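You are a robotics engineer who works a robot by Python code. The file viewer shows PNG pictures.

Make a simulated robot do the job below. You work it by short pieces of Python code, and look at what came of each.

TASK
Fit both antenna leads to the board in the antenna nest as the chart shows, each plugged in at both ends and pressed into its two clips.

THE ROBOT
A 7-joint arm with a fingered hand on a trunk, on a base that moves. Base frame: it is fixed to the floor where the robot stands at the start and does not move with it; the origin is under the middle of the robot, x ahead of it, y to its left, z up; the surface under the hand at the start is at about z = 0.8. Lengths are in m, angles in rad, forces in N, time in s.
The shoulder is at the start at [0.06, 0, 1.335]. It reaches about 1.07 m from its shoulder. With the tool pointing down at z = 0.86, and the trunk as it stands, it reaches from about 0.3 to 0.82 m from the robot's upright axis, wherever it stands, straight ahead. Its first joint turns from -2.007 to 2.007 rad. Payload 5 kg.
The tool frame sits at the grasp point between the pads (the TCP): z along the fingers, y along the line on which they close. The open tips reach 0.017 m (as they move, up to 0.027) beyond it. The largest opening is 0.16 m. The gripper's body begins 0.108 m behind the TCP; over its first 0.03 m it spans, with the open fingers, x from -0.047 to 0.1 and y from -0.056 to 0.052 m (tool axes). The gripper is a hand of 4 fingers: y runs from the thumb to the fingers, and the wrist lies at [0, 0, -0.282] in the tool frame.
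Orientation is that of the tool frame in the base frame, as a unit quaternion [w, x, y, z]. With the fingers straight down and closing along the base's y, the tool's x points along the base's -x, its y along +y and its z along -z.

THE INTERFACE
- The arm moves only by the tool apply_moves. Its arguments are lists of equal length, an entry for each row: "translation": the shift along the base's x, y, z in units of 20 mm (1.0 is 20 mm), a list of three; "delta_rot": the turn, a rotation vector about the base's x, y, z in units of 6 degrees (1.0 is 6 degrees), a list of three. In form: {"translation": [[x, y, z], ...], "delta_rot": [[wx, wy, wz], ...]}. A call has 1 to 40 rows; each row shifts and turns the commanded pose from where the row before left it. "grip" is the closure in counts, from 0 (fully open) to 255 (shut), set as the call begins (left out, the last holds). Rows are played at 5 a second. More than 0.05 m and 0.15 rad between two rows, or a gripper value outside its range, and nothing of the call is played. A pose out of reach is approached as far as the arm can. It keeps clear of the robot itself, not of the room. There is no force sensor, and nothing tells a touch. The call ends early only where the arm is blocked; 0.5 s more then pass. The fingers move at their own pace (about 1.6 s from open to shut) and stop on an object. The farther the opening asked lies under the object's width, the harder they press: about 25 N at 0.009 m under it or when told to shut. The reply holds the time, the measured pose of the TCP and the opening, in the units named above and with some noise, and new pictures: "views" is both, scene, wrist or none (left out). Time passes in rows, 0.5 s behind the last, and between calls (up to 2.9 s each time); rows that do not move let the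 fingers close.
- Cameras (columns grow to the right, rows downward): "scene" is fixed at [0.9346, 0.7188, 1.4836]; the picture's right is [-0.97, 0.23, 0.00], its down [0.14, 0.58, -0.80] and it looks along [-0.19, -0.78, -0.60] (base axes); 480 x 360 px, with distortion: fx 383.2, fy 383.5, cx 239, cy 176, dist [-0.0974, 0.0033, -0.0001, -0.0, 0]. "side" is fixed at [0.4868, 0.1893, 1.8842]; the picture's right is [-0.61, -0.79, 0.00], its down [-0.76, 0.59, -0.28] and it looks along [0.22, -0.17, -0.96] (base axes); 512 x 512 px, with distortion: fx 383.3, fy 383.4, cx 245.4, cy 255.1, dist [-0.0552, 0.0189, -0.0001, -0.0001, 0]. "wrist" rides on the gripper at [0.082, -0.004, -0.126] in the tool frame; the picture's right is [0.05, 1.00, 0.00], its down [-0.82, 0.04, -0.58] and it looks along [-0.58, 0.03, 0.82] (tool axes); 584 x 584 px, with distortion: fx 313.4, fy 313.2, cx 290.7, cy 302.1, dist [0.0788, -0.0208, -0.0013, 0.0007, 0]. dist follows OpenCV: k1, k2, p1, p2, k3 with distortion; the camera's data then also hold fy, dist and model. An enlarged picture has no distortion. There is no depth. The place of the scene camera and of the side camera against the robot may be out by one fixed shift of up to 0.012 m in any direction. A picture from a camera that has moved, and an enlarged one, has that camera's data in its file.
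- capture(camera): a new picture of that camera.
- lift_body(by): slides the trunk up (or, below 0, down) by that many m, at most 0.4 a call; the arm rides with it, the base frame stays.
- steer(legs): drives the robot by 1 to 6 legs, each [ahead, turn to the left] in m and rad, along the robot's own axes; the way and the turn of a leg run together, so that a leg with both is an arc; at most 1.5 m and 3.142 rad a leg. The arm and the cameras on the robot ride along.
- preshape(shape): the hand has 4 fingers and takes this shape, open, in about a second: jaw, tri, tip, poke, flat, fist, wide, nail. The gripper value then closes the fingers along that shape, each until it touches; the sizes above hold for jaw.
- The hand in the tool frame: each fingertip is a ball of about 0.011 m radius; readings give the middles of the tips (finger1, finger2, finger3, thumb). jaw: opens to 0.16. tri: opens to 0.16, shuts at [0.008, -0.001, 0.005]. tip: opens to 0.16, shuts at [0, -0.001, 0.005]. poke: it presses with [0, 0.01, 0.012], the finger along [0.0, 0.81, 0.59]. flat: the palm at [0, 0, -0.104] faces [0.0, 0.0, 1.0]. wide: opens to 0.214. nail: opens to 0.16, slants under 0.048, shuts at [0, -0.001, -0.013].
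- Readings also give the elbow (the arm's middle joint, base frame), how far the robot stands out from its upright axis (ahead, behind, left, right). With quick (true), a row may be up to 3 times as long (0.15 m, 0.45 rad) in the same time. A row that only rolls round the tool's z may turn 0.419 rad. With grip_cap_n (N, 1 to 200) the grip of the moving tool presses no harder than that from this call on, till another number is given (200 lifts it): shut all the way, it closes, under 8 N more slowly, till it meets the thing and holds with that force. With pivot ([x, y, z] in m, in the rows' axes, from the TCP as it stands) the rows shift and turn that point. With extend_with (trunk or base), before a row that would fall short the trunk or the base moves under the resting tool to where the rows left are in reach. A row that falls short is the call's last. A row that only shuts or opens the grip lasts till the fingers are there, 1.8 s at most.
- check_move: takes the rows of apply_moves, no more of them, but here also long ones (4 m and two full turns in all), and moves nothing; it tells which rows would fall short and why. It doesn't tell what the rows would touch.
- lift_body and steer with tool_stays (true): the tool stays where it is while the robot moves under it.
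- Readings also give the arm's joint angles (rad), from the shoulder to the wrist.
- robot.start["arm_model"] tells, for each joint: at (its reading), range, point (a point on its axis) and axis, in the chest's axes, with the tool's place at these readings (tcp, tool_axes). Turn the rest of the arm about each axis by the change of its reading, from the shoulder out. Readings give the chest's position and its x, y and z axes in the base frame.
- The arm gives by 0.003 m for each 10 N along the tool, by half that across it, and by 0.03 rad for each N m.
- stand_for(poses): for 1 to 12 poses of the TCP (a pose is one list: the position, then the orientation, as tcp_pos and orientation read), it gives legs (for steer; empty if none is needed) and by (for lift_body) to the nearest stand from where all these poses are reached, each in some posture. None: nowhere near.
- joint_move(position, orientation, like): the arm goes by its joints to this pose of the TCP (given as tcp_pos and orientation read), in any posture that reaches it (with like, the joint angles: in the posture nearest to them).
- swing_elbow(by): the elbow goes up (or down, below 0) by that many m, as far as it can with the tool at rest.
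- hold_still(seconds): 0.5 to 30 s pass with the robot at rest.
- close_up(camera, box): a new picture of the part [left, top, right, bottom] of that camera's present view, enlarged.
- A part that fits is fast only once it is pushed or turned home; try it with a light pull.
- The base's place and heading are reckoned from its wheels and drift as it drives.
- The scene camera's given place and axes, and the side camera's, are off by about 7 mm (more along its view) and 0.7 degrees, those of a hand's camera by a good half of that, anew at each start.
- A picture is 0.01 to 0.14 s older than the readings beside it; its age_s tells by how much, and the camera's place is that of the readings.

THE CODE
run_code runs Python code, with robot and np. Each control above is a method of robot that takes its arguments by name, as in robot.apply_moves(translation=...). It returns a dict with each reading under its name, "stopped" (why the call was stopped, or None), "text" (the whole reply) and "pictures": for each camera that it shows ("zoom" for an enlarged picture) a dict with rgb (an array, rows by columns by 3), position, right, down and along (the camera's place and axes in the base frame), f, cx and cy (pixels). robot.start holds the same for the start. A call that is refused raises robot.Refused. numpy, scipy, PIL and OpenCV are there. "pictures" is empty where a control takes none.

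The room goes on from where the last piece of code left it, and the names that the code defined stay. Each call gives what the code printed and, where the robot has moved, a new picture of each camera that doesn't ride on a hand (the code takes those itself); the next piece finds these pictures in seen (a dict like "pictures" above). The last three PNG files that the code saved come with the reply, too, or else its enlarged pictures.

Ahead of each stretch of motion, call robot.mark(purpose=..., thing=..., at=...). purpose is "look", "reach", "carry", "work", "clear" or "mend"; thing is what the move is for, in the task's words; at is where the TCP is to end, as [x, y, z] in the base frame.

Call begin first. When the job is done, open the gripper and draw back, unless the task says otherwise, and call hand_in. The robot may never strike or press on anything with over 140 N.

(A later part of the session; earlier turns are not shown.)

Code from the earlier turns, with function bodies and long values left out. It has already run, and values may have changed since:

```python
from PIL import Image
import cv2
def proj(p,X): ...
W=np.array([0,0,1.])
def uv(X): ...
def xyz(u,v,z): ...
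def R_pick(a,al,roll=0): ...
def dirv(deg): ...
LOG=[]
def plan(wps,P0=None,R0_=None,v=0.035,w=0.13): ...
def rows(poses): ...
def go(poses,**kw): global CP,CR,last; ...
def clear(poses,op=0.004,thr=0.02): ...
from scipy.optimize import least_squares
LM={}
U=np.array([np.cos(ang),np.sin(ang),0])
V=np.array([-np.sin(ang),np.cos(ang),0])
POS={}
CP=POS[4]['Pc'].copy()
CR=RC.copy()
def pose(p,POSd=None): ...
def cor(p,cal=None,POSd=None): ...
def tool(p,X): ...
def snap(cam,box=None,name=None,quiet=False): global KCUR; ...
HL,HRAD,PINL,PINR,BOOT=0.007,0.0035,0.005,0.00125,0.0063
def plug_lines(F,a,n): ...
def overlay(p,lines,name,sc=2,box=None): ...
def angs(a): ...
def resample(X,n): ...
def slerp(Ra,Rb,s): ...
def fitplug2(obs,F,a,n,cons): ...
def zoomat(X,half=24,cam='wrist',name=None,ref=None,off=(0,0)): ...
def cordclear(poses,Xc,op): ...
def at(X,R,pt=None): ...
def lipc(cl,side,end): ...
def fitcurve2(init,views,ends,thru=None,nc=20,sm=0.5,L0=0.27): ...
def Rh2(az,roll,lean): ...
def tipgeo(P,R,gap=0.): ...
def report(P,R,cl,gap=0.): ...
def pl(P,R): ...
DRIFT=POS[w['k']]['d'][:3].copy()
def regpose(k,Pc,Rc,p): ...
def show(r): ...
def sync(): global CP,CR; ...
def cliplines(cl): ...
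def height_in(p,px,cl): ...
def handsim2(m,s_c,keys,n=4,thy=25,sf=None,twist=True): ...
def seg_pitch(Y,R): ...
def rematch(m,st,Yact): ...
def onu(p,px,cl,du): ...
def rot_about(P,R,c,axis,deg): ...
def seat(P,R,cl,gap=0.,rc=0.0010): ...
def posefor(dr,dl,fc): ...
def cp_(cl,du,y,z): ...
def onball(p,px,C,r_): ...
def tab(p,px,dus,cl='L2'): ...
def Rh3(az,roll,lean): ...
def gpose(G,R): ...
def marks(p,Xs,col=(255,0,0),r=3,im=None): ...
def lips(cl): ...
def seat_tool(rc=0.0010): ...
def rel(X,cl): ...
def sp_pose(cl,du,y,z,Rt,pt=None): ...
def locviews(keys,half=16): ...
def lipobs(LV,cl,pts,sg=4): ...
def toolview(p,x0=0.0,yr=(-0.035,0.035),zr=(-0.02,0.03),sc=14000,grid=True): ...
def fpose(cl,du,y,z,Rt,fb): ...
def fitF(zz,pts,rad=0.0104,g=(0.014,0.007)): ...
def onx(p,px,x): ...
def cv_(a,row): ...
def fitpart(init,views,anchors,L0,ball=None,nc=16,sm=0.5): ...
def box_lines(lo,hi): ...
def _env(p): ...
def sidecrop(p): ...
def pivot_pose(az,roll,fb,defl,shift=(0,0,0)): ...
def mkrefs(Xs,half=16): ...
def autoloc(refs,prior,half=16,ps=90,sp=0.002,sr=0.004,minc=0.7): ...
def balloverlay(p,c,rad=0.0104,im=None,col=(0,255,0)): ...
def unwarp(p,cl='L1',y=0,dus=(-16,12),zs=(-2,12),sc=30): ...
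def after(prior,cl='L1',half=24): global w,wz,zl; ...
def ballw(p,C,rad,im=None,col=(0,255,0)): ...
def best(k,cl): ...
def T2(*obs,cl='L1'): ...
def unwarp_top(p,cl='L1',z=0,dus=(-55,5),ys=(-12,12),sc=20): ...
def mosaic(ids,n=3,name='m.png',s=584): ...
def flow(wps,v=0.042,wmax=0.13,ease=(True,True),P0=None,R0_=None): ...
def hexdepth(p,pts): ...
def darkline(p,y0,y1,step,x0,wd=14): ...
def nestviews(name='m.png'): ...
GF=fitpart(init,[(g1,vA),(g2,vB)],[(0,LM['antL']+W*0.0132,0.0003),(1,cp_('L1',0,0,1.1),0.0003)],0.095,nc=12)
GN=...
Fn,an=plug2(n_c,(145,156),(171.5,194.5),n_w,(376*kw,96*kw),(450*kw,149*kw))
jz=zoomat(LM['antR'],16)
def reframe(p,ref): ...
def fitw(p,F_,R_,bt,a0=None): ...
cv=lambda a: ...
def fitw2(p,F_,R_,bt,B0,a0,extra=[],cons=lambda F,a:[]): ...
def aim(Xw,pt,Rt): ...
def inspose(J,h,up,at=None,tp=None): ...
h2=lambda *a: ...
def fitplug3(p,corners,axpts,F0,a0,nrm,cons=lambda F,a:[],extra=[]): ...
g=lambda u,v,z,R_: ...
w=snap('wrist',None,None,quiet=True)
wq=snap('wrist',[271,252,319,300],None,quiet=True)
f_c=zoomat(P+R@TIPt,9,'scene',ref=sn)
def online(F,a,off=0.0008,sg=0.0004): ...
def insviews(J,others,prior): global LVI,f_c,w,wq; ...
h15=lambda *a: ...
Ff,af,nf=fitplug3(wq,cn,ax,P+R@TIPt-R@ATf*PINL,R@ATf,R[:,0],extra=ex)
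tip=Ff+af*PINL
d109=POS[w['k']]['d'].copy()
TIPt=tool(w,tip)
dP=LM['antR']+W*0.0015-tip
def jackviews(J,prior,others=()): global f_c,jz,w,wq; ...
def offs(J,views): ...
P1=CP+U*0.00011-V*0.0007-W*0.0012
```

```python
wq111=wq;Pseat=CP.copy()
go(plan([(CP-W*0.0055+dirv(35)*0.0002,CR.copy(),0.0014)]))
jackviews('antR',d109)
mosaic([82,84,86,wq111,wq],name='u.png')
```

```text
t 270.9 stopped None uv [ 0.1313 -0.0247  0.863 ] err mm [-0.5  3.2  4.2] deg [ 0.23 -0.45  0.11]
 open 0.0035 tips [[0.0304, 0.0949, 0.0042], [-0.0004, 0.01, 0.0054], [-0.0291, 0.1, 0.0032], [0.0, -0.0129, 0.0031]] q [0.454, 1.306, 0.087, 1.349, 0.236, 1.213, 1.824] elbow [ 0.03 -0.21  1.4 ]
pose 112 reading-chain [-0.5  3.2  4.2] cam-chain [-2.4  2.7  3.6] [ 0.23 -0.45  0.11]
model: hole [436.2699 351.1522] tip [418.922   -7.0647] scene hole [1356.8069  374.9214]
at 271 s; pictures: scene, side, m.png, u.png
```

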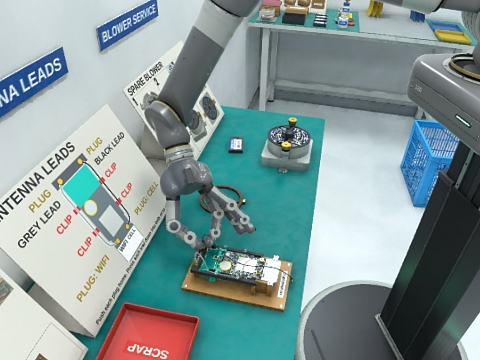

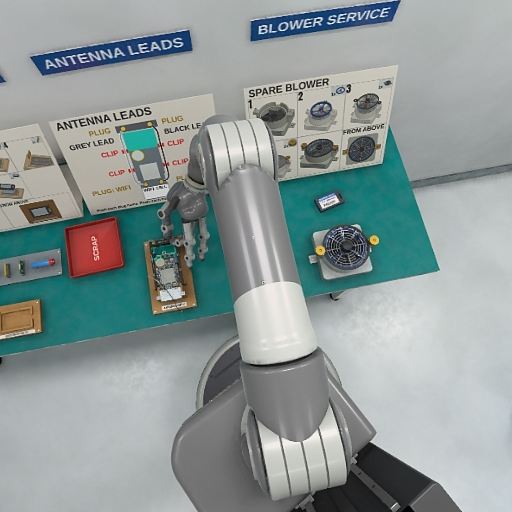

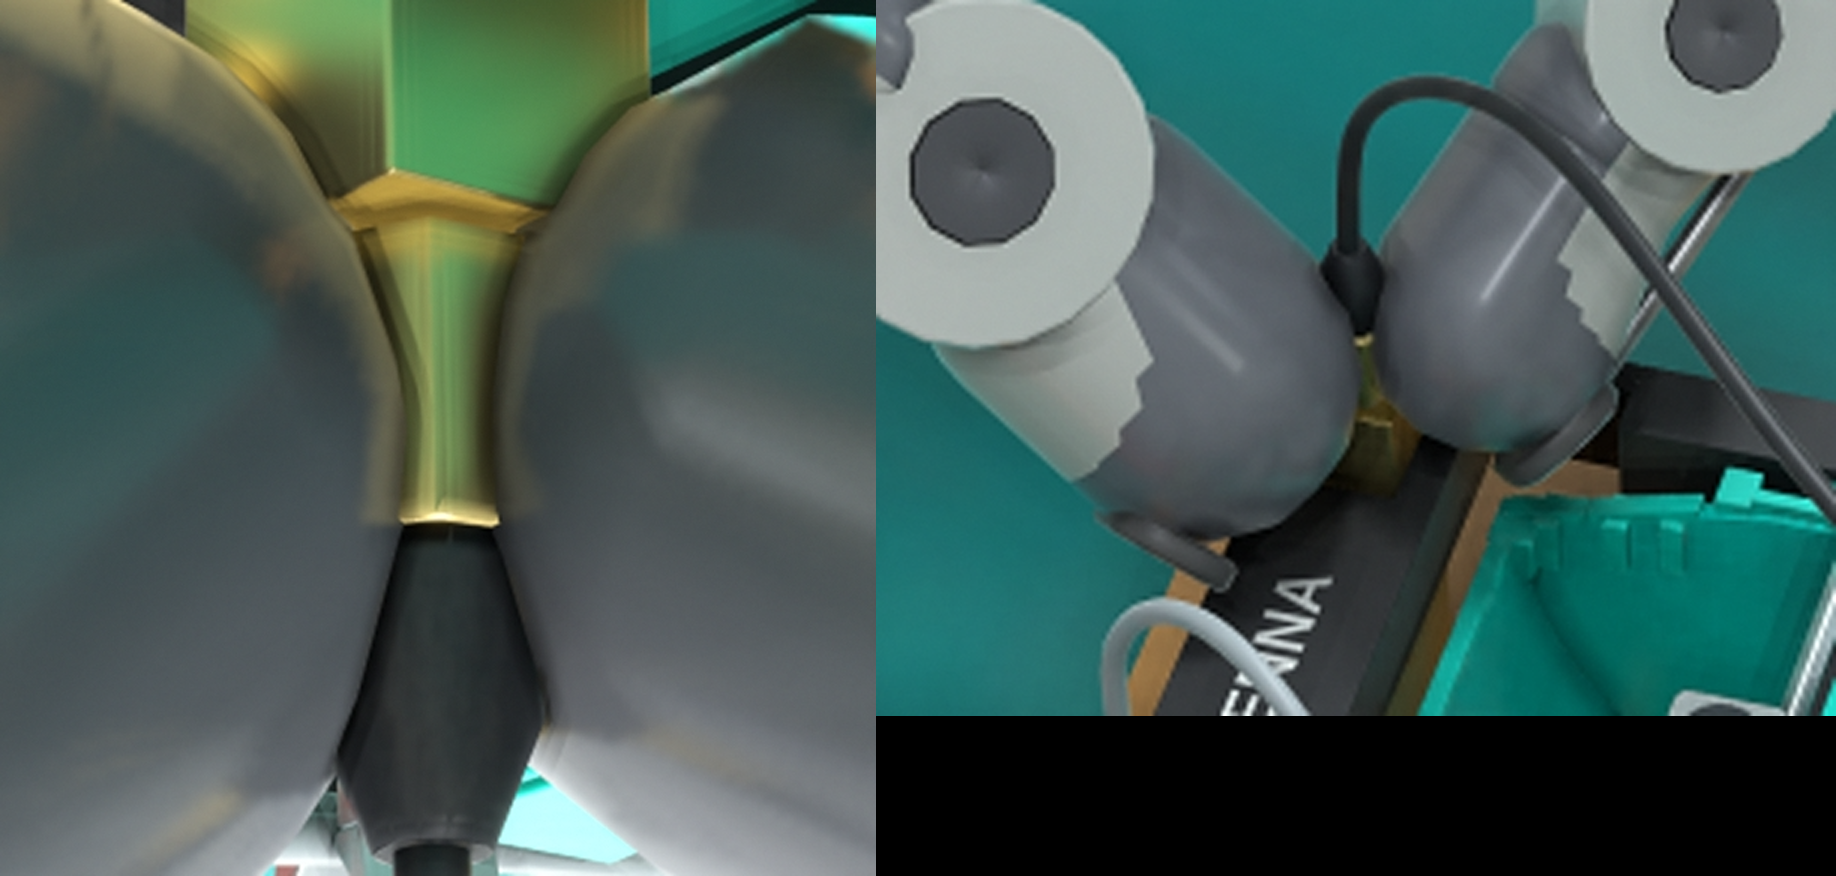

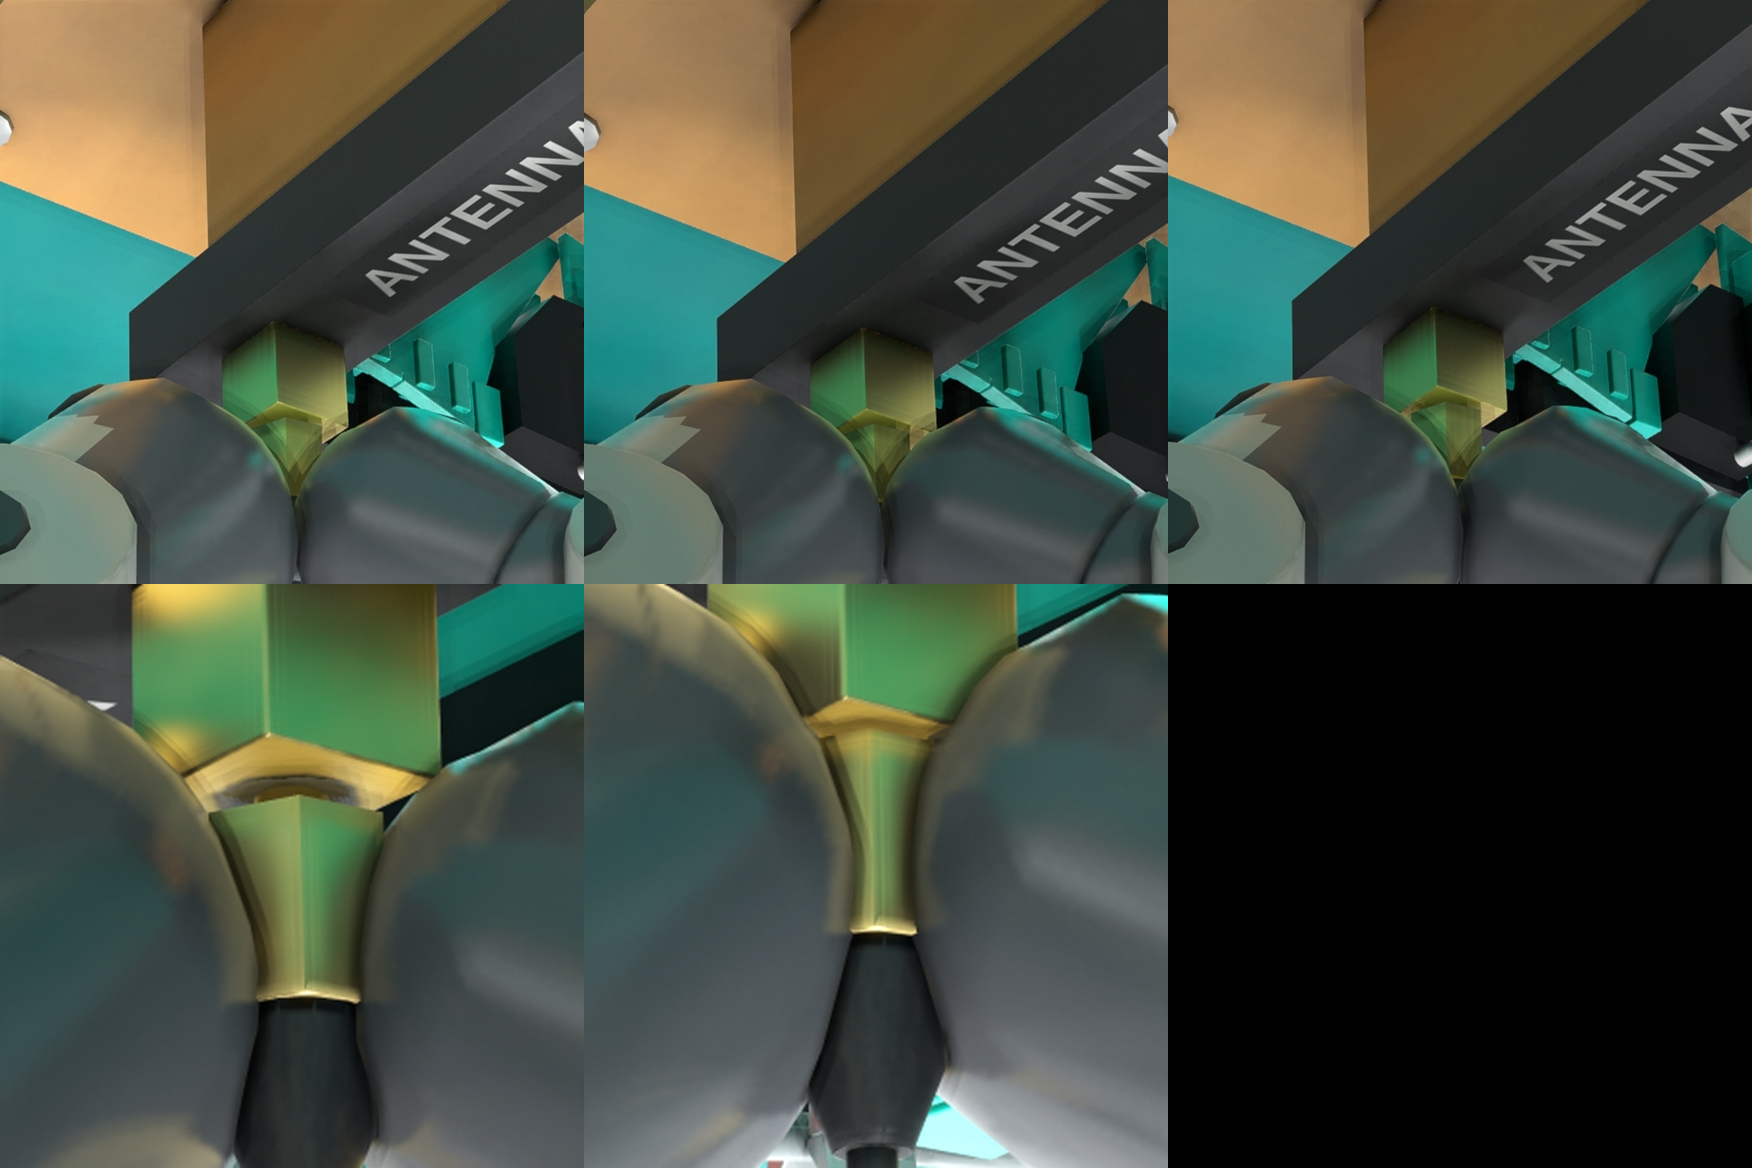

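```python
go(plan([(Pseat+W*0.002,CR.copy(),0.0025)]))
jackviews('antR',d109)
```

```text
t 272.2 stopped None uv [ 0.1324 -0.0267  0.8673] err mm [-0.3  0.9  1. ] deg [-0.12 -0.14  0.16]
 open 0.0028 tips [[0.0304, 0.0949, 0.0042], [-0.0004, 0.01, 0.0054], [-0.0297, 0.0982, 0.0038], [0.0, -0.0129, 0.0031]] q [0.45, 1.295, 0.084, 1.36, 0.236, 1.215, 1.827] elbow [ 0.04 -0.21  1.4 ]
pose 113 reading-chain [-0.3  0.9  1. ] cam-chain [-3.4  2.2  0.2] [-0.12 -0.14  0.16]
model: hole [430.8291 349.0591] tip [440.5242 232.7891] scene hole [1356.8069  374.9214]
at 272 s; pictures: scene, side, m.png
```

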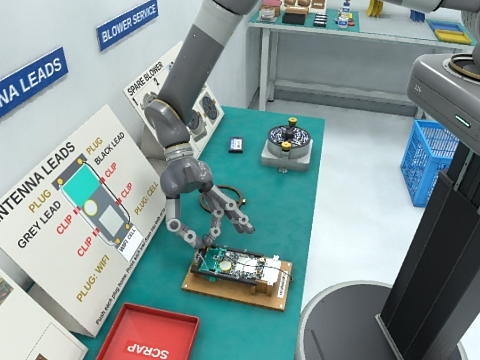

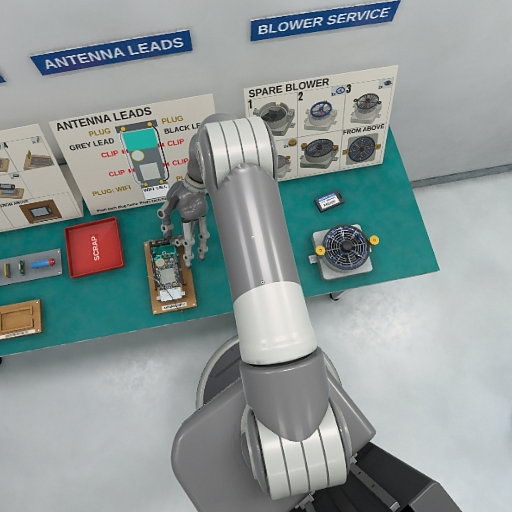

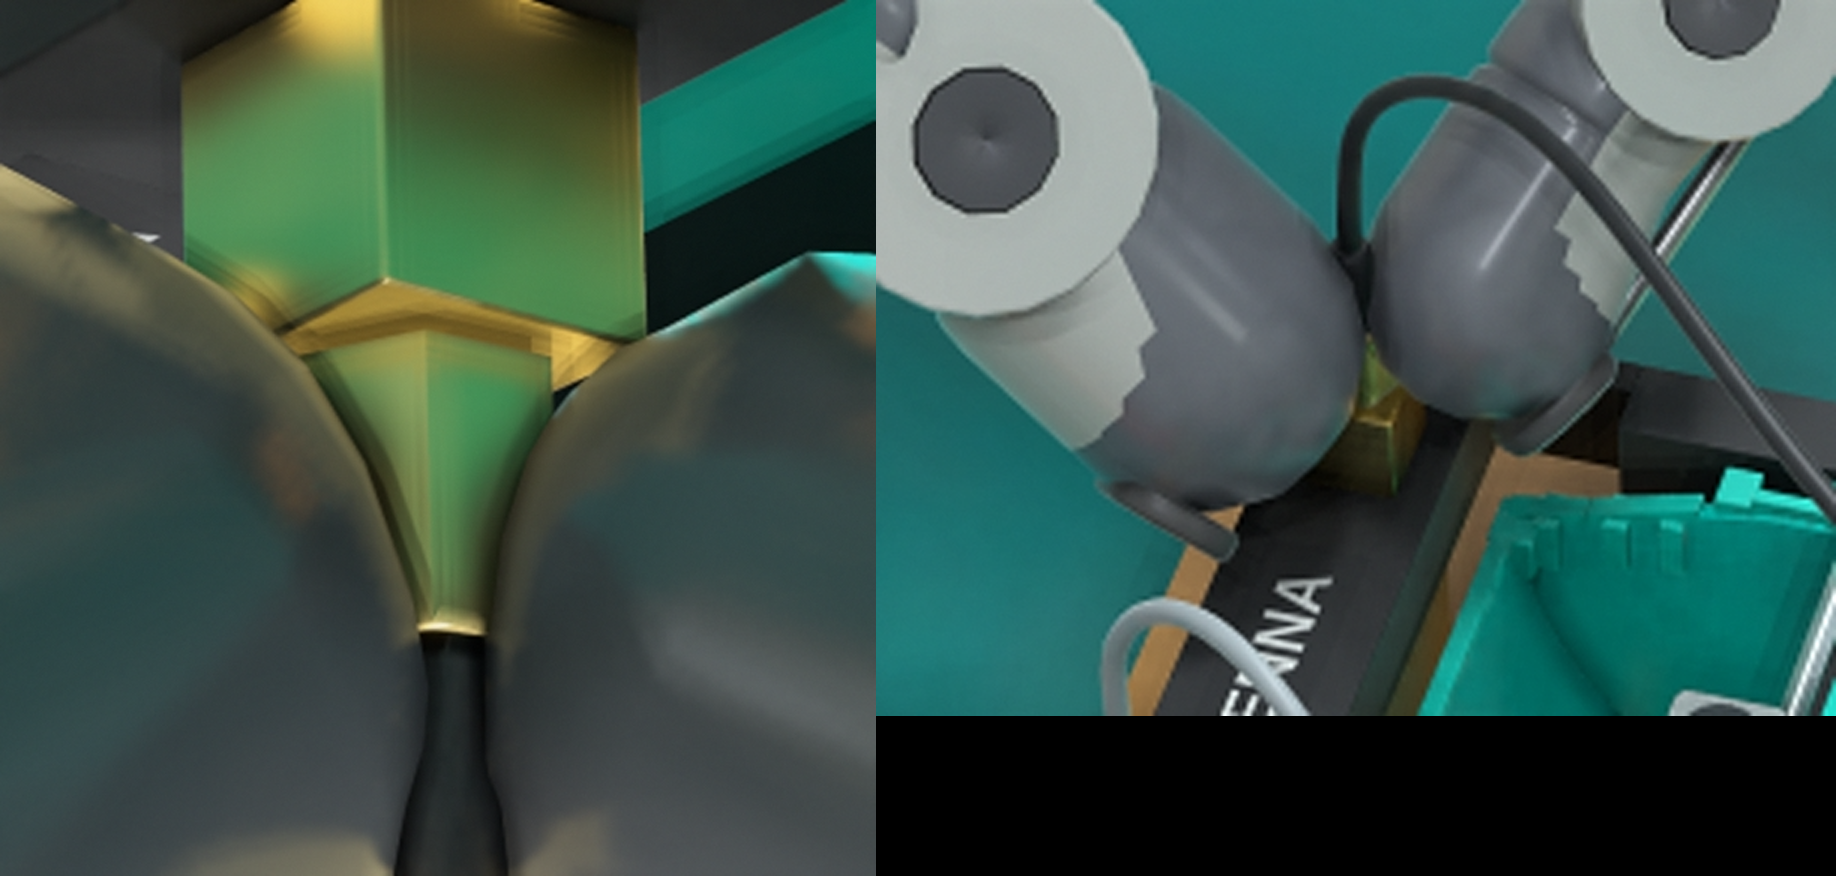

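```python
c1,c2=nestviews('u.png')
sd=snap('side',None,None,quiet=True);sn=snap('scene',None,None,quiet=True)
Xn=xyz(-0.068,-0.015,0.815);n_c=zoomat(Xn,10,'scene',ref=sn);n_s=zoomat(Xn,10,'side',ref=sd)
Image.fromarray(np.hstack([cv2.resize(n_c['rgb'],(960,716),interpolation=cv2.INTER_CUBIC),cv2.resize(n_s['rgb'],(716,716),interpolation=cv2.INTER_CUBIC)])).save('m.png')
```

```text
at 272 s; pictures: u.png, m.png
```

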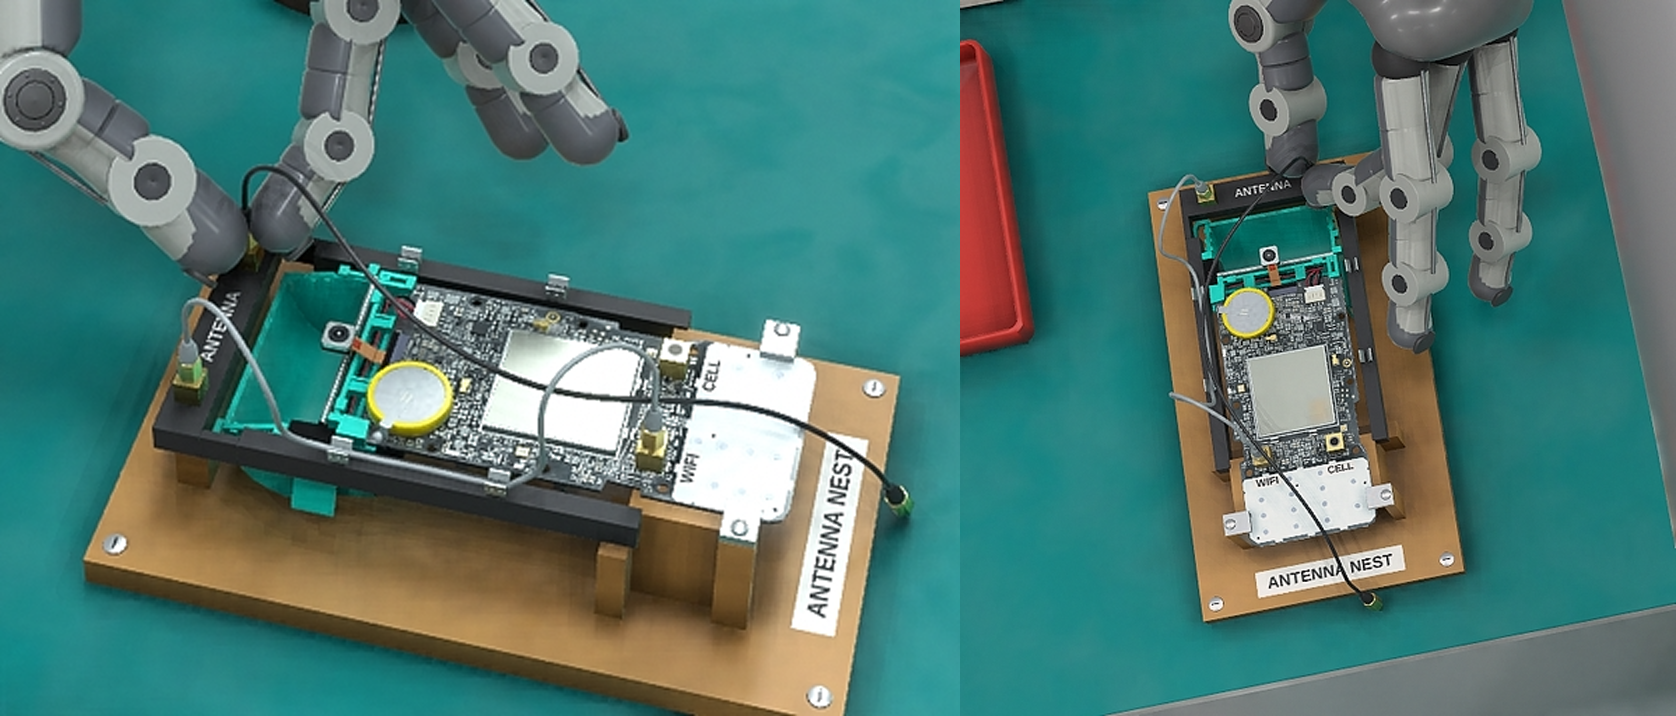

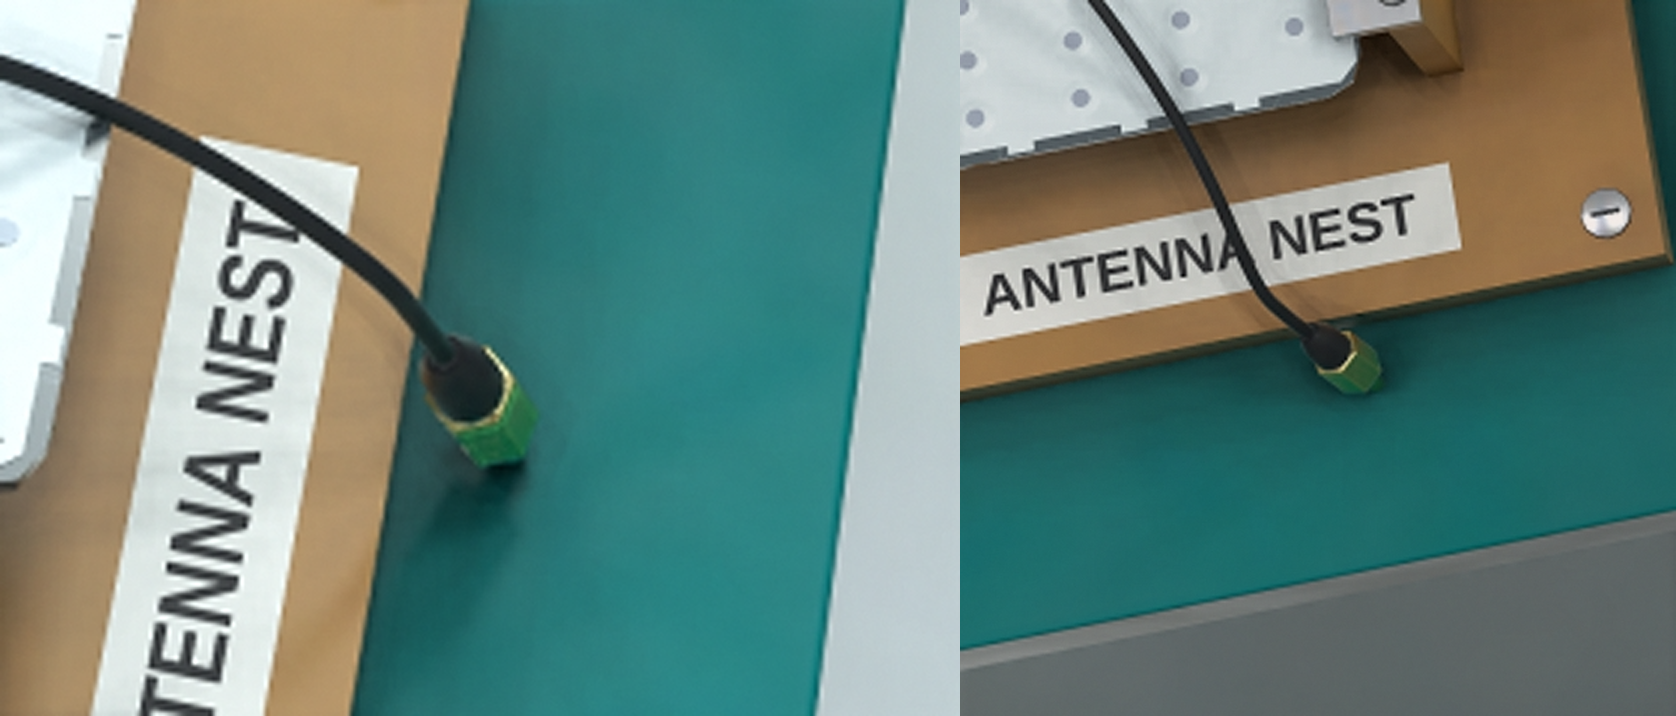

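```python
ks=512/716
obs=[(n_c,'boot',222,175,2),(n_s,'boot',(1312-960)*ks,335*ks,2),
     (n_c,'R',244,173,1.2),(n_c,'R',256,187,1.2),(n_c,'R',249.5,211,1.2),(n_c,'R',226.5,216,1.2),(n_c,'F',269.5,208,1.2),(n_c,'F',262,230,1.2),(n_c,'F',240,234,1.5),
     (n_s,'R',(1347-960)*ks,330*ks,1.2),(n_s,'R',(1358-960)*ks,349*ks,1.2),(n_s,'R',(1341-960)*ks,371*ks,1.2),(n_s,'R',(1317-960)*ks,370*ks,1.2),(n_s,'F',(1383-960)*ks,372*ks,1.2),(n_s,'F',(1367-960)*ks,393*ks,1.2),(n_s,'F',(1341-960)*ks,392*ks,1.2)]
Fn,an,nn=fitplug2(obs,xyz(-0.07,-0.018,0.804),an,U,lambda F,a:[])
print('front',uv(Fn),'tip',uv(Fn+an*PINL),'boot end',uv(Fn-an*(HL+BOOT)),angs(an))
for t in np.arange(6)*np.pi/3:
    n_=nn*np.cos(t)+np.cross(an,nn)*np.sin(t);print(angs(n_),end=' | ')
sA=[(248,215),(246,185),(258,168),(280,172),(310,202),(345,255),(390,305),(440,348),(490,372),(550,390),(610,397),(690,399),(740,404),(790,418),(830,436),(865,462),(890,487)]
sB=[(1305,160),(1295,160),(1275,182),(1250,208),(1222,240),(1210,275),(1207,320),(1212,360),(1225,398),(1248,430),(1272,460),(1295,490),(1320,525),(1338,562),(1352,586),(1363,594)]
Bend=Fn-an*(HL+BOOT)
init=[LM['antR']+W*0.0132,xyz(0.128,-0.02,0.895),xyz(0.11,-0.005,0.9),xyz(0.08,0.02,0.885),xyz(0.04,0.025,0.87),xyz(0,0.012,0.86),xyz(-0.04,-0.005,0.848),Bend]
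BK=fitcurve2(init,[(c1,np.array(sA)/2),(c2,(np.array(sB)-[960,0])*ks)],[LM['antR']+W*0.013,Bend])
print();print(np.array([uv(x) for x in resample(BK,28)[0]]).round(4))
```

```text
fit res [-0.1  0.7  0.2 -0.4 -1.9 -0.6  0.3  0.9 -0.8 -1.1 -0.5 -0.4 -0.  -0.4 -0.3 -0.8 -0.5  0.5  1.5  0.6 -0.8  1.3  0.1  0.8  0.9  2.1 -1.5 -0.3 -1.1
 -0.2  0.9  1.1] []
front [-0.0703 -0.0172  0.8036] tip [-0.0719 -0.0185  0.7993] boot end [-0.0659 -0.0135  0.8153] az -140.3 droop 64.0
az -17.0 droop 15.0 | az -72.0 droop -10.2 | az -133.5 droop -25.8 | az 163.0 droop -15.0 | az 108.0 droop 10.2 | az 46.5 droop 25.8 | curve rms 0.37 length 0.2713

[[ 0.131  -0.025   0.8669]
 [ 0.1306 -0.0243  0.8768]
 [ 0.1272 -0.0223  0.886 ]
 [ 0.1214 -0.0187  0.8933]
 [ 0.1144 -0.0134  0.8981]
 [ 0.1075 -0.0067  0.9008]
 [ 0.101   0.0008  0.9022]
 [ 0.0944  0.0084  0.9023]
 [ 0.0872  0.0153  0.9009]
 [ 0.0792  0.0205  0.8978]
 [ 0.0709  0.0242  0.8937]
 [ 0.0622  0.0269  0.8893]
 [ 0.0531  0.0284  0.8855]
 [ 0.0435  0.029   0.8824]
 [ 0.0339  0.0284  0.8797]
 [ 0.0245  0.0263  0.8769]
 [ 0.0155  0.0229  0.8738]
 [ 0.0071  0.0185  0.8707]
 [-0.0013  0.0138  0.8676]
 [-0.0096  0.0093  0.8642]
 [-0.0178  0.005   0.8604]
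 [-0.0259  0.001   0.856 ]
 [-0.0338 -0.0025  0.8509]
 [-0.0418 -0.0051  0.8454]
 [-0.0496 -0.0068  0.8393]
 [-0.0566 -0.0083  0.8322]
 [-0.0622 -0.0103  0.8241]
 [-0.0659 -0.0135  0.8154]]
at 272 s; pictures: none, as the robot has not moved
```

```python
print([(i,LOG[i]['k'],LOG[i]['cam'],int(LOG[i]['f'])) for i in list(range(96,139))])
mosaic([97,98,100,101,102,103,104,105,106,107,108,109],n=4,s=440)
mosaic([121,122,124,125,126,127,130,131,132,133,134,135],n=4,s=440,name='u.png')
```

```text
[(96, 27, 'wrist', 1911), (97, 27, 'scene', 3500), (98, 28, 'wrist', 1911), (99, 28, 'scene', 3500), (100, 29, 'wrist', 1023), (101, 29, 'scene', 3006), (102, 29, 'side', 2291), (103, 30, 'wrist', 313), (104, 30, 'scene', 1275), (105, 30, 'wrist', 1540), (106, 30, 'scene', 5487), (107, 30, 'wrist', 1023), (108, 30, 'wrist', 1023), (109, 30, 'scene', 1275), (110, 30, 'scene', 5487), (111, 30, 'side', 2291), (112, 31, 'wrist', 313), (113, 31, 'scene', 1275), (114, 31, 'side', 1948), (115, 31, 'wrist', 622), (116, 31, 'wrist', 1686), (117, 31, 'scene', 2691), (118, 32, 'wrist', 1023), (119, 32, 'wrist', 1911), (120, 32, 'scene', 2691), (121, 33, 'wrist', 1911), (122, 34, 'wrist', 1911), (123, 34, 'scene', 2691), (124, 35, 'wrist', 1023), (125, 35, 'scene', 1930), (126, 35, 'side', 2291), (127, 35, 'scene', 5487), (128, 35, 'wrist', 1909), (129, 35, 'side', 5543), (130, 36, 'scene', 5487), (131, 36, 'wrist', 803), (132, 36, 'side', 2992), (133, 37, 'scene', 5487), (134, 37, 'wrist', 803), (135, 37, 'side', 2992), (136, 37, 'scene', 1385), (137, 37, 'side', 2284), (138, 37, 'wrist', 313)]
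at 272 s; pictures: m.png, u.png
```

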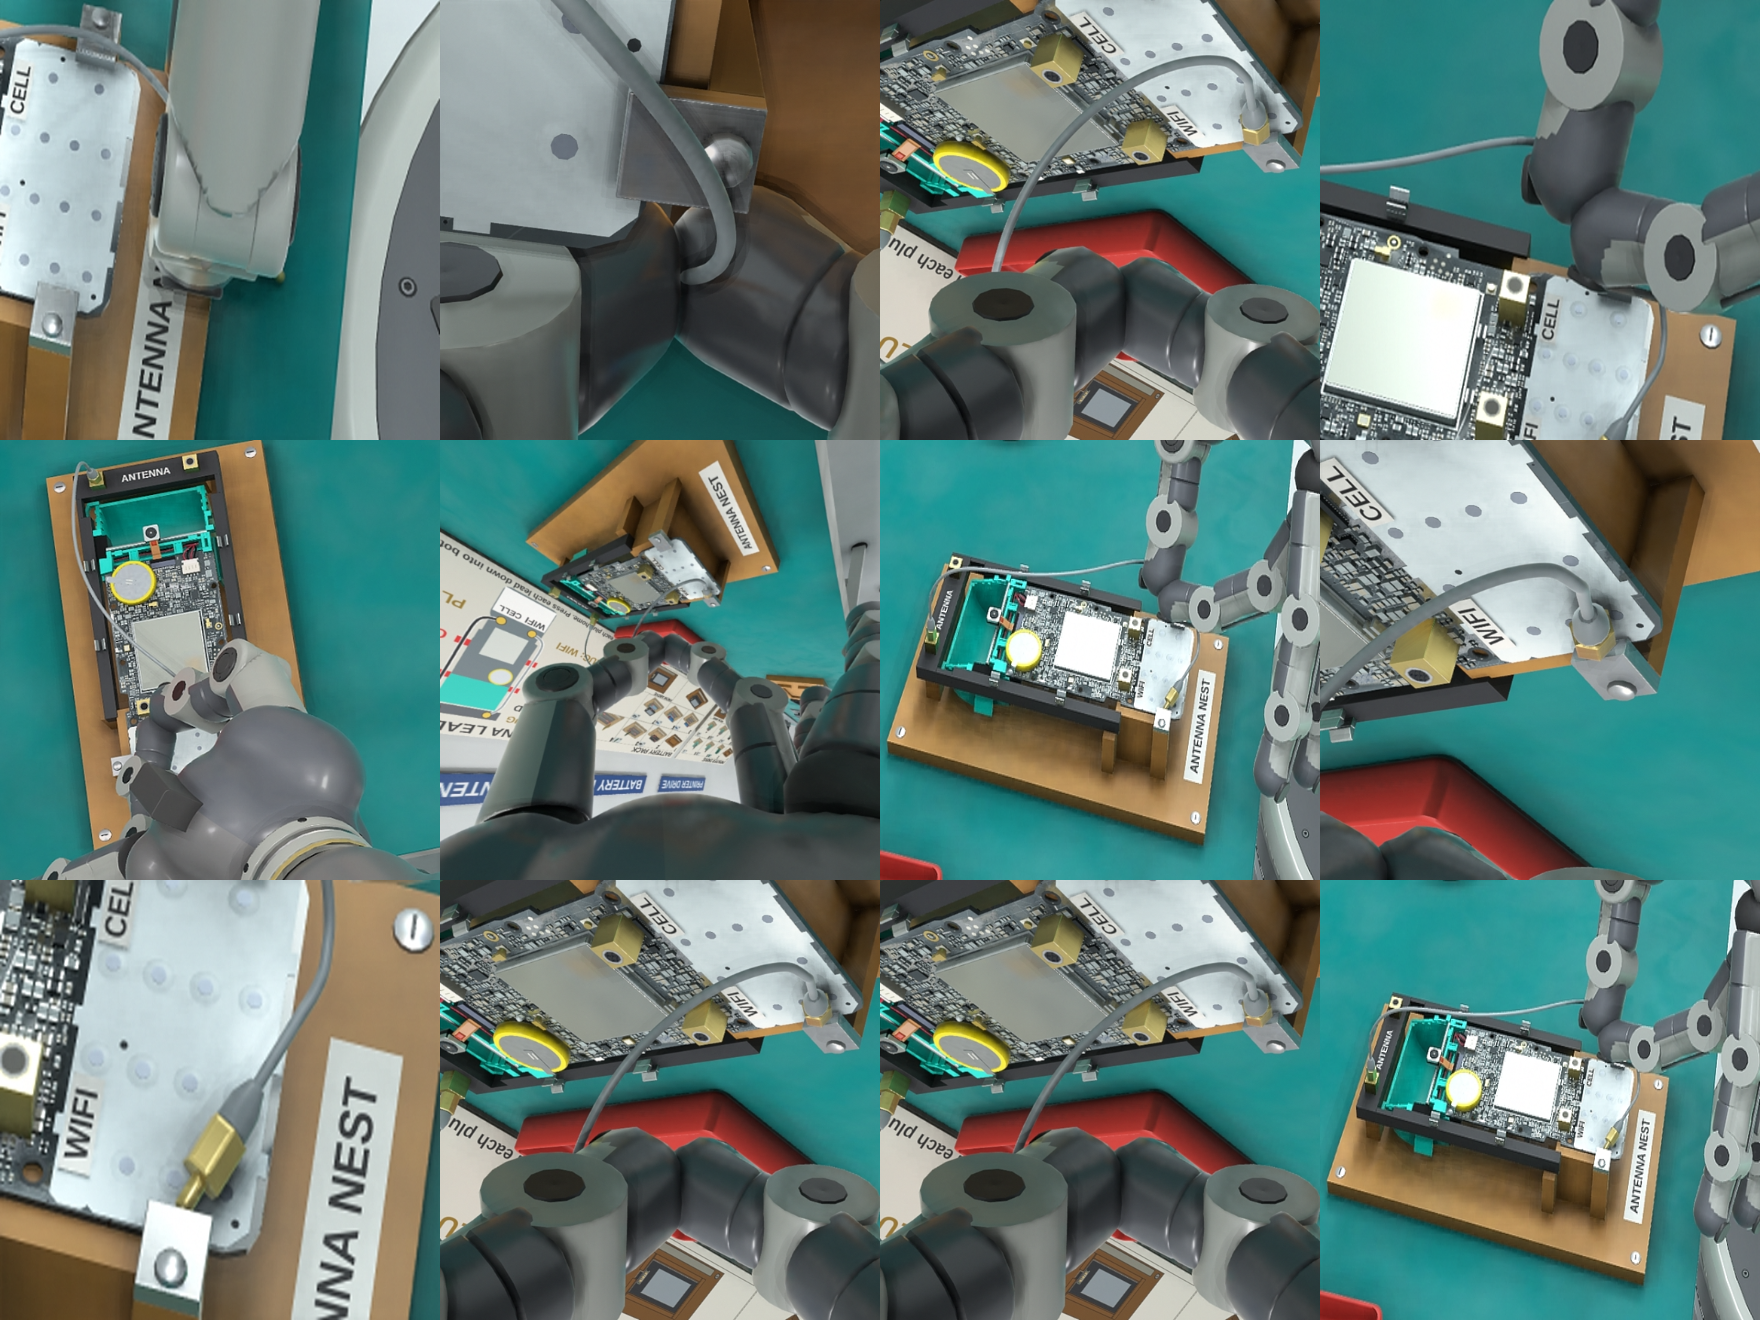

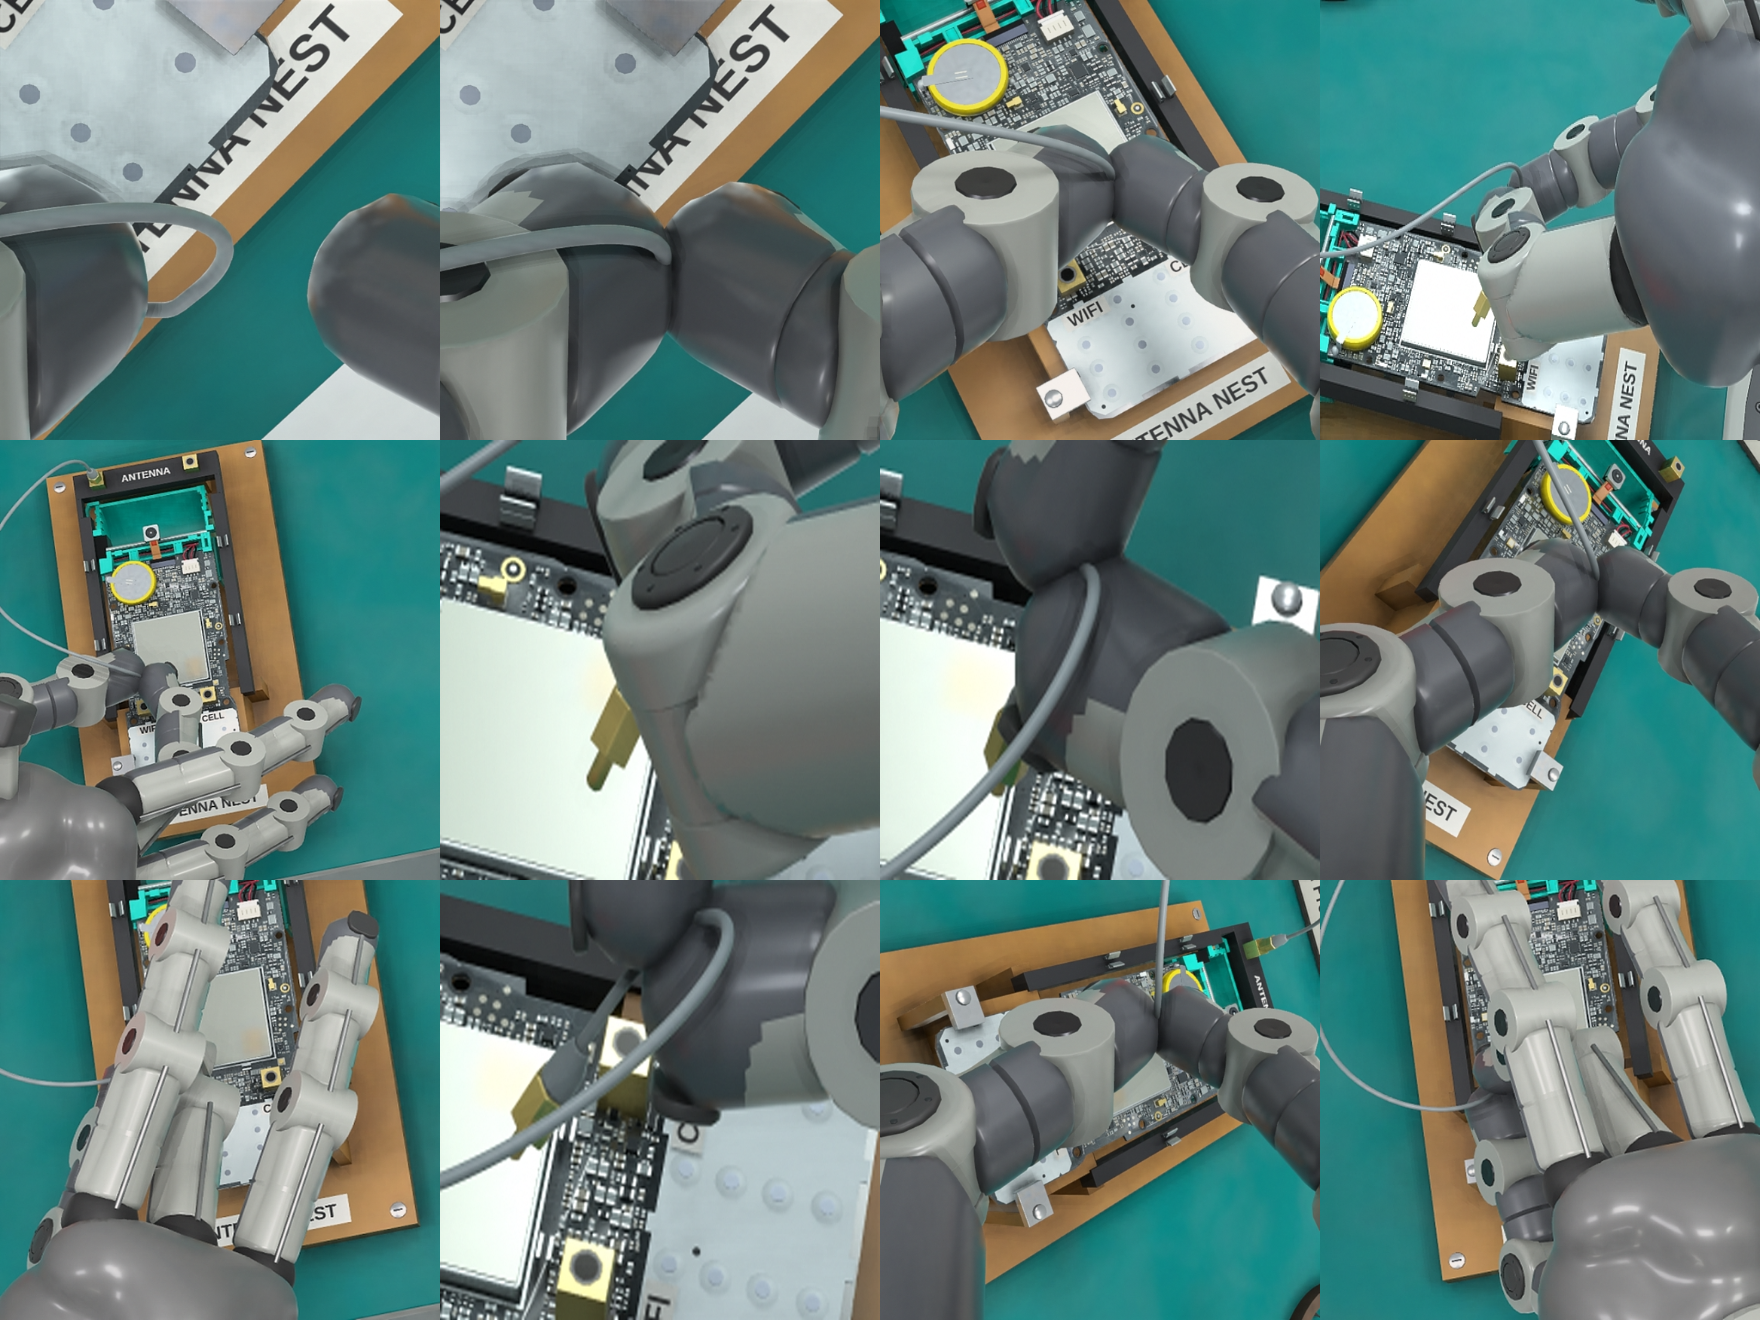

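```python
BKr,Lk=resample(BK,271)
Xp=BKr[-13];tp=BKr[-10]-BKr[-16];print(uv(Xp),angs(tp))
Rn=R_pick(dirv(190),0)
clear([gpose(Xp,Rn)],0.016,0.012)
z0=CR[:,2].copy();Rc0=CR.copy()
Hn=gpose(Xp+W*0.028-U*0.006,Rn)
wps=[(CP-z0*0.03,Rc0,0.014),(xyz(0.158,-0.066,0.945),slerp(Rc0,R_pick(dirv(-30),0),0.6),0.03),(xyz(0.10,-0.06,0.985),R_pick(dirv(35),0)),(xyz(0.01,-0.04,0.99),R_pick(dirv(115),0)),(xyz(-0.06,-0.015,0.93),R_pick(dirv(180),0)),(*Hn,0.025)]
ps=[(CP.copy(),CR.copy())]*2+flow(wps,wmax=0.145)
print(len(ps));clear(ps[4:],0.018,0.012);cordclear(ps[3:],BK,0.018);cordclear(ps,GN,0.018);cordclear(ps,GF,0.018)
for i in range(0,len(ps),40): pass
T,D=rows(ps[1::2]+[ps[-1]]);print(robot.check_move(translation=T,delta_rot=D)['text'])
```

```text
[-0.0612 -0.0098  0.8258] az -155.5 droop 55.9
clear {('nails', 'plate'): (0.0041, 0), ('nails', 'board'): (0.0109, 0), ('thtip', 'plate'): (0.0066, 0), ('thtip', 'board'): (0.0049, 0), ('thtip', 'clamp'): (0.0113, 0), ('ftip', 'plate'): (0.0065, 0), ('th', 'board'): (0.0041, 0), ('th', 'clamp'): (0.0095, 0)}
flow 37 max step 0.025 0.143
39
clear {('thtip', 'board'): (0.0119, 34)}
cord clearance {'nails': (0.0133, 0), 'thtip': (0.014, 0), 'ftip': (0.0103, 0)}
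cord clearance {}
cord clearance {}
every row is in reach
fingertips at the last pose, as now bent (base frame): [[0.714, 0.345, 0.856], [0.718, 0.255, 0.854], [0.772, 0.33, 0.856], [0.711, 0.233, 0.857]]
at 272 s; pictures: scene, side
```

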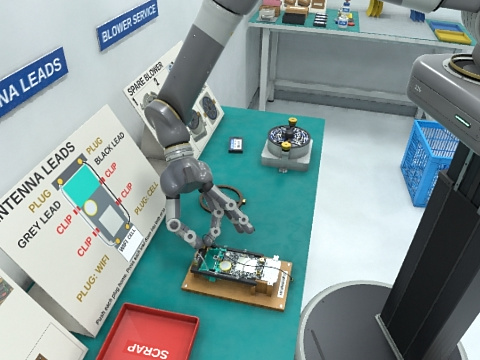

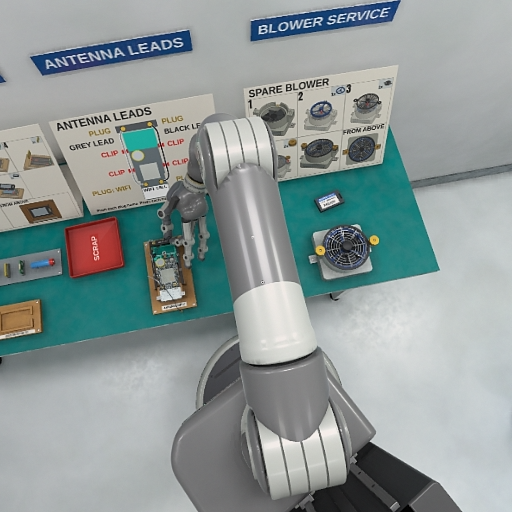

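```python
robot.mark(purpose='clear',thing='black lead, far plug',at=[float(x) for x in wps[1][0]-DRIFT])
go([(CP.copy(),CR.copy())]*2+flow(wps[:2],wmax=0.145),grip=228)
robot.mark(purpose='reach',thing='black lead, near plug',at=[float(x) for x in gpose(Xp,Rn)[0]-DRIFT])
go(flow(wps[2:],wmax=0.145),grip=234)
w=snap('wrist',None,None,quiet=True);POS[w['k']]['d']=np.zeros(6)
LVI={k:zoomat(LM[k],16) for k in ('sNL','sNR','cell','wifi')}
wp=zoomat(Fn-an*0.008,24)
mosaic([marks(LVI[k],[LM[k]]) for k in LVI]+[overlay(wp,plug_lines(Fn,an,nn),None,sc=1),w['rgb']])
c1,c2=nestviews('u.png')
```

```text
flow 8 max step 0.016 0.124
t 275.3 stopped None uv [ 0.1558 -0.0663  0.9465] err mm [-2.1  0.7  1.5] deg [0.09 0.16 0.24]
 open 0.0172 tips [[0.0303, 0.1247, -0.0159], [0.0005, 0.0183, 0.006], [-0.0292, 0.1247, -0.0153], [0.0002, -0.0206, 0.0035]] q [0.276, 0.955, -0.033, 1.639, 0.133, 0.895, 1.895] elbow [-0.01 -0.15  1.53]
flow 32 max step 0.025 0.14
t 282.1 stopped None uv [-0.0692 -0.0079  0.8605] err mm [-1.2  1.7  1.2] deg [ 0.    0.   -0.15]
 open 0.0126 tips [[0.0304, 0.1239, -0.014], [0.0, 0.0173, 0.0062], [-0.0297, 0.1227, -0.0144], [0.0003, -0.0189, 0.0043]] q [-0.384, 0.953, -0.211, 2.271, -1.129, -0.215, 0.204] elbow [-0.11  0.04  1.53]
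pose 114 reading-chain [-1.2  1.7  1.2] cam-chain [-2.8  2.9  2.1] [ 0.    0.   -0.15]
at 282 s; pictures: scene, side, m.png, u.png
```

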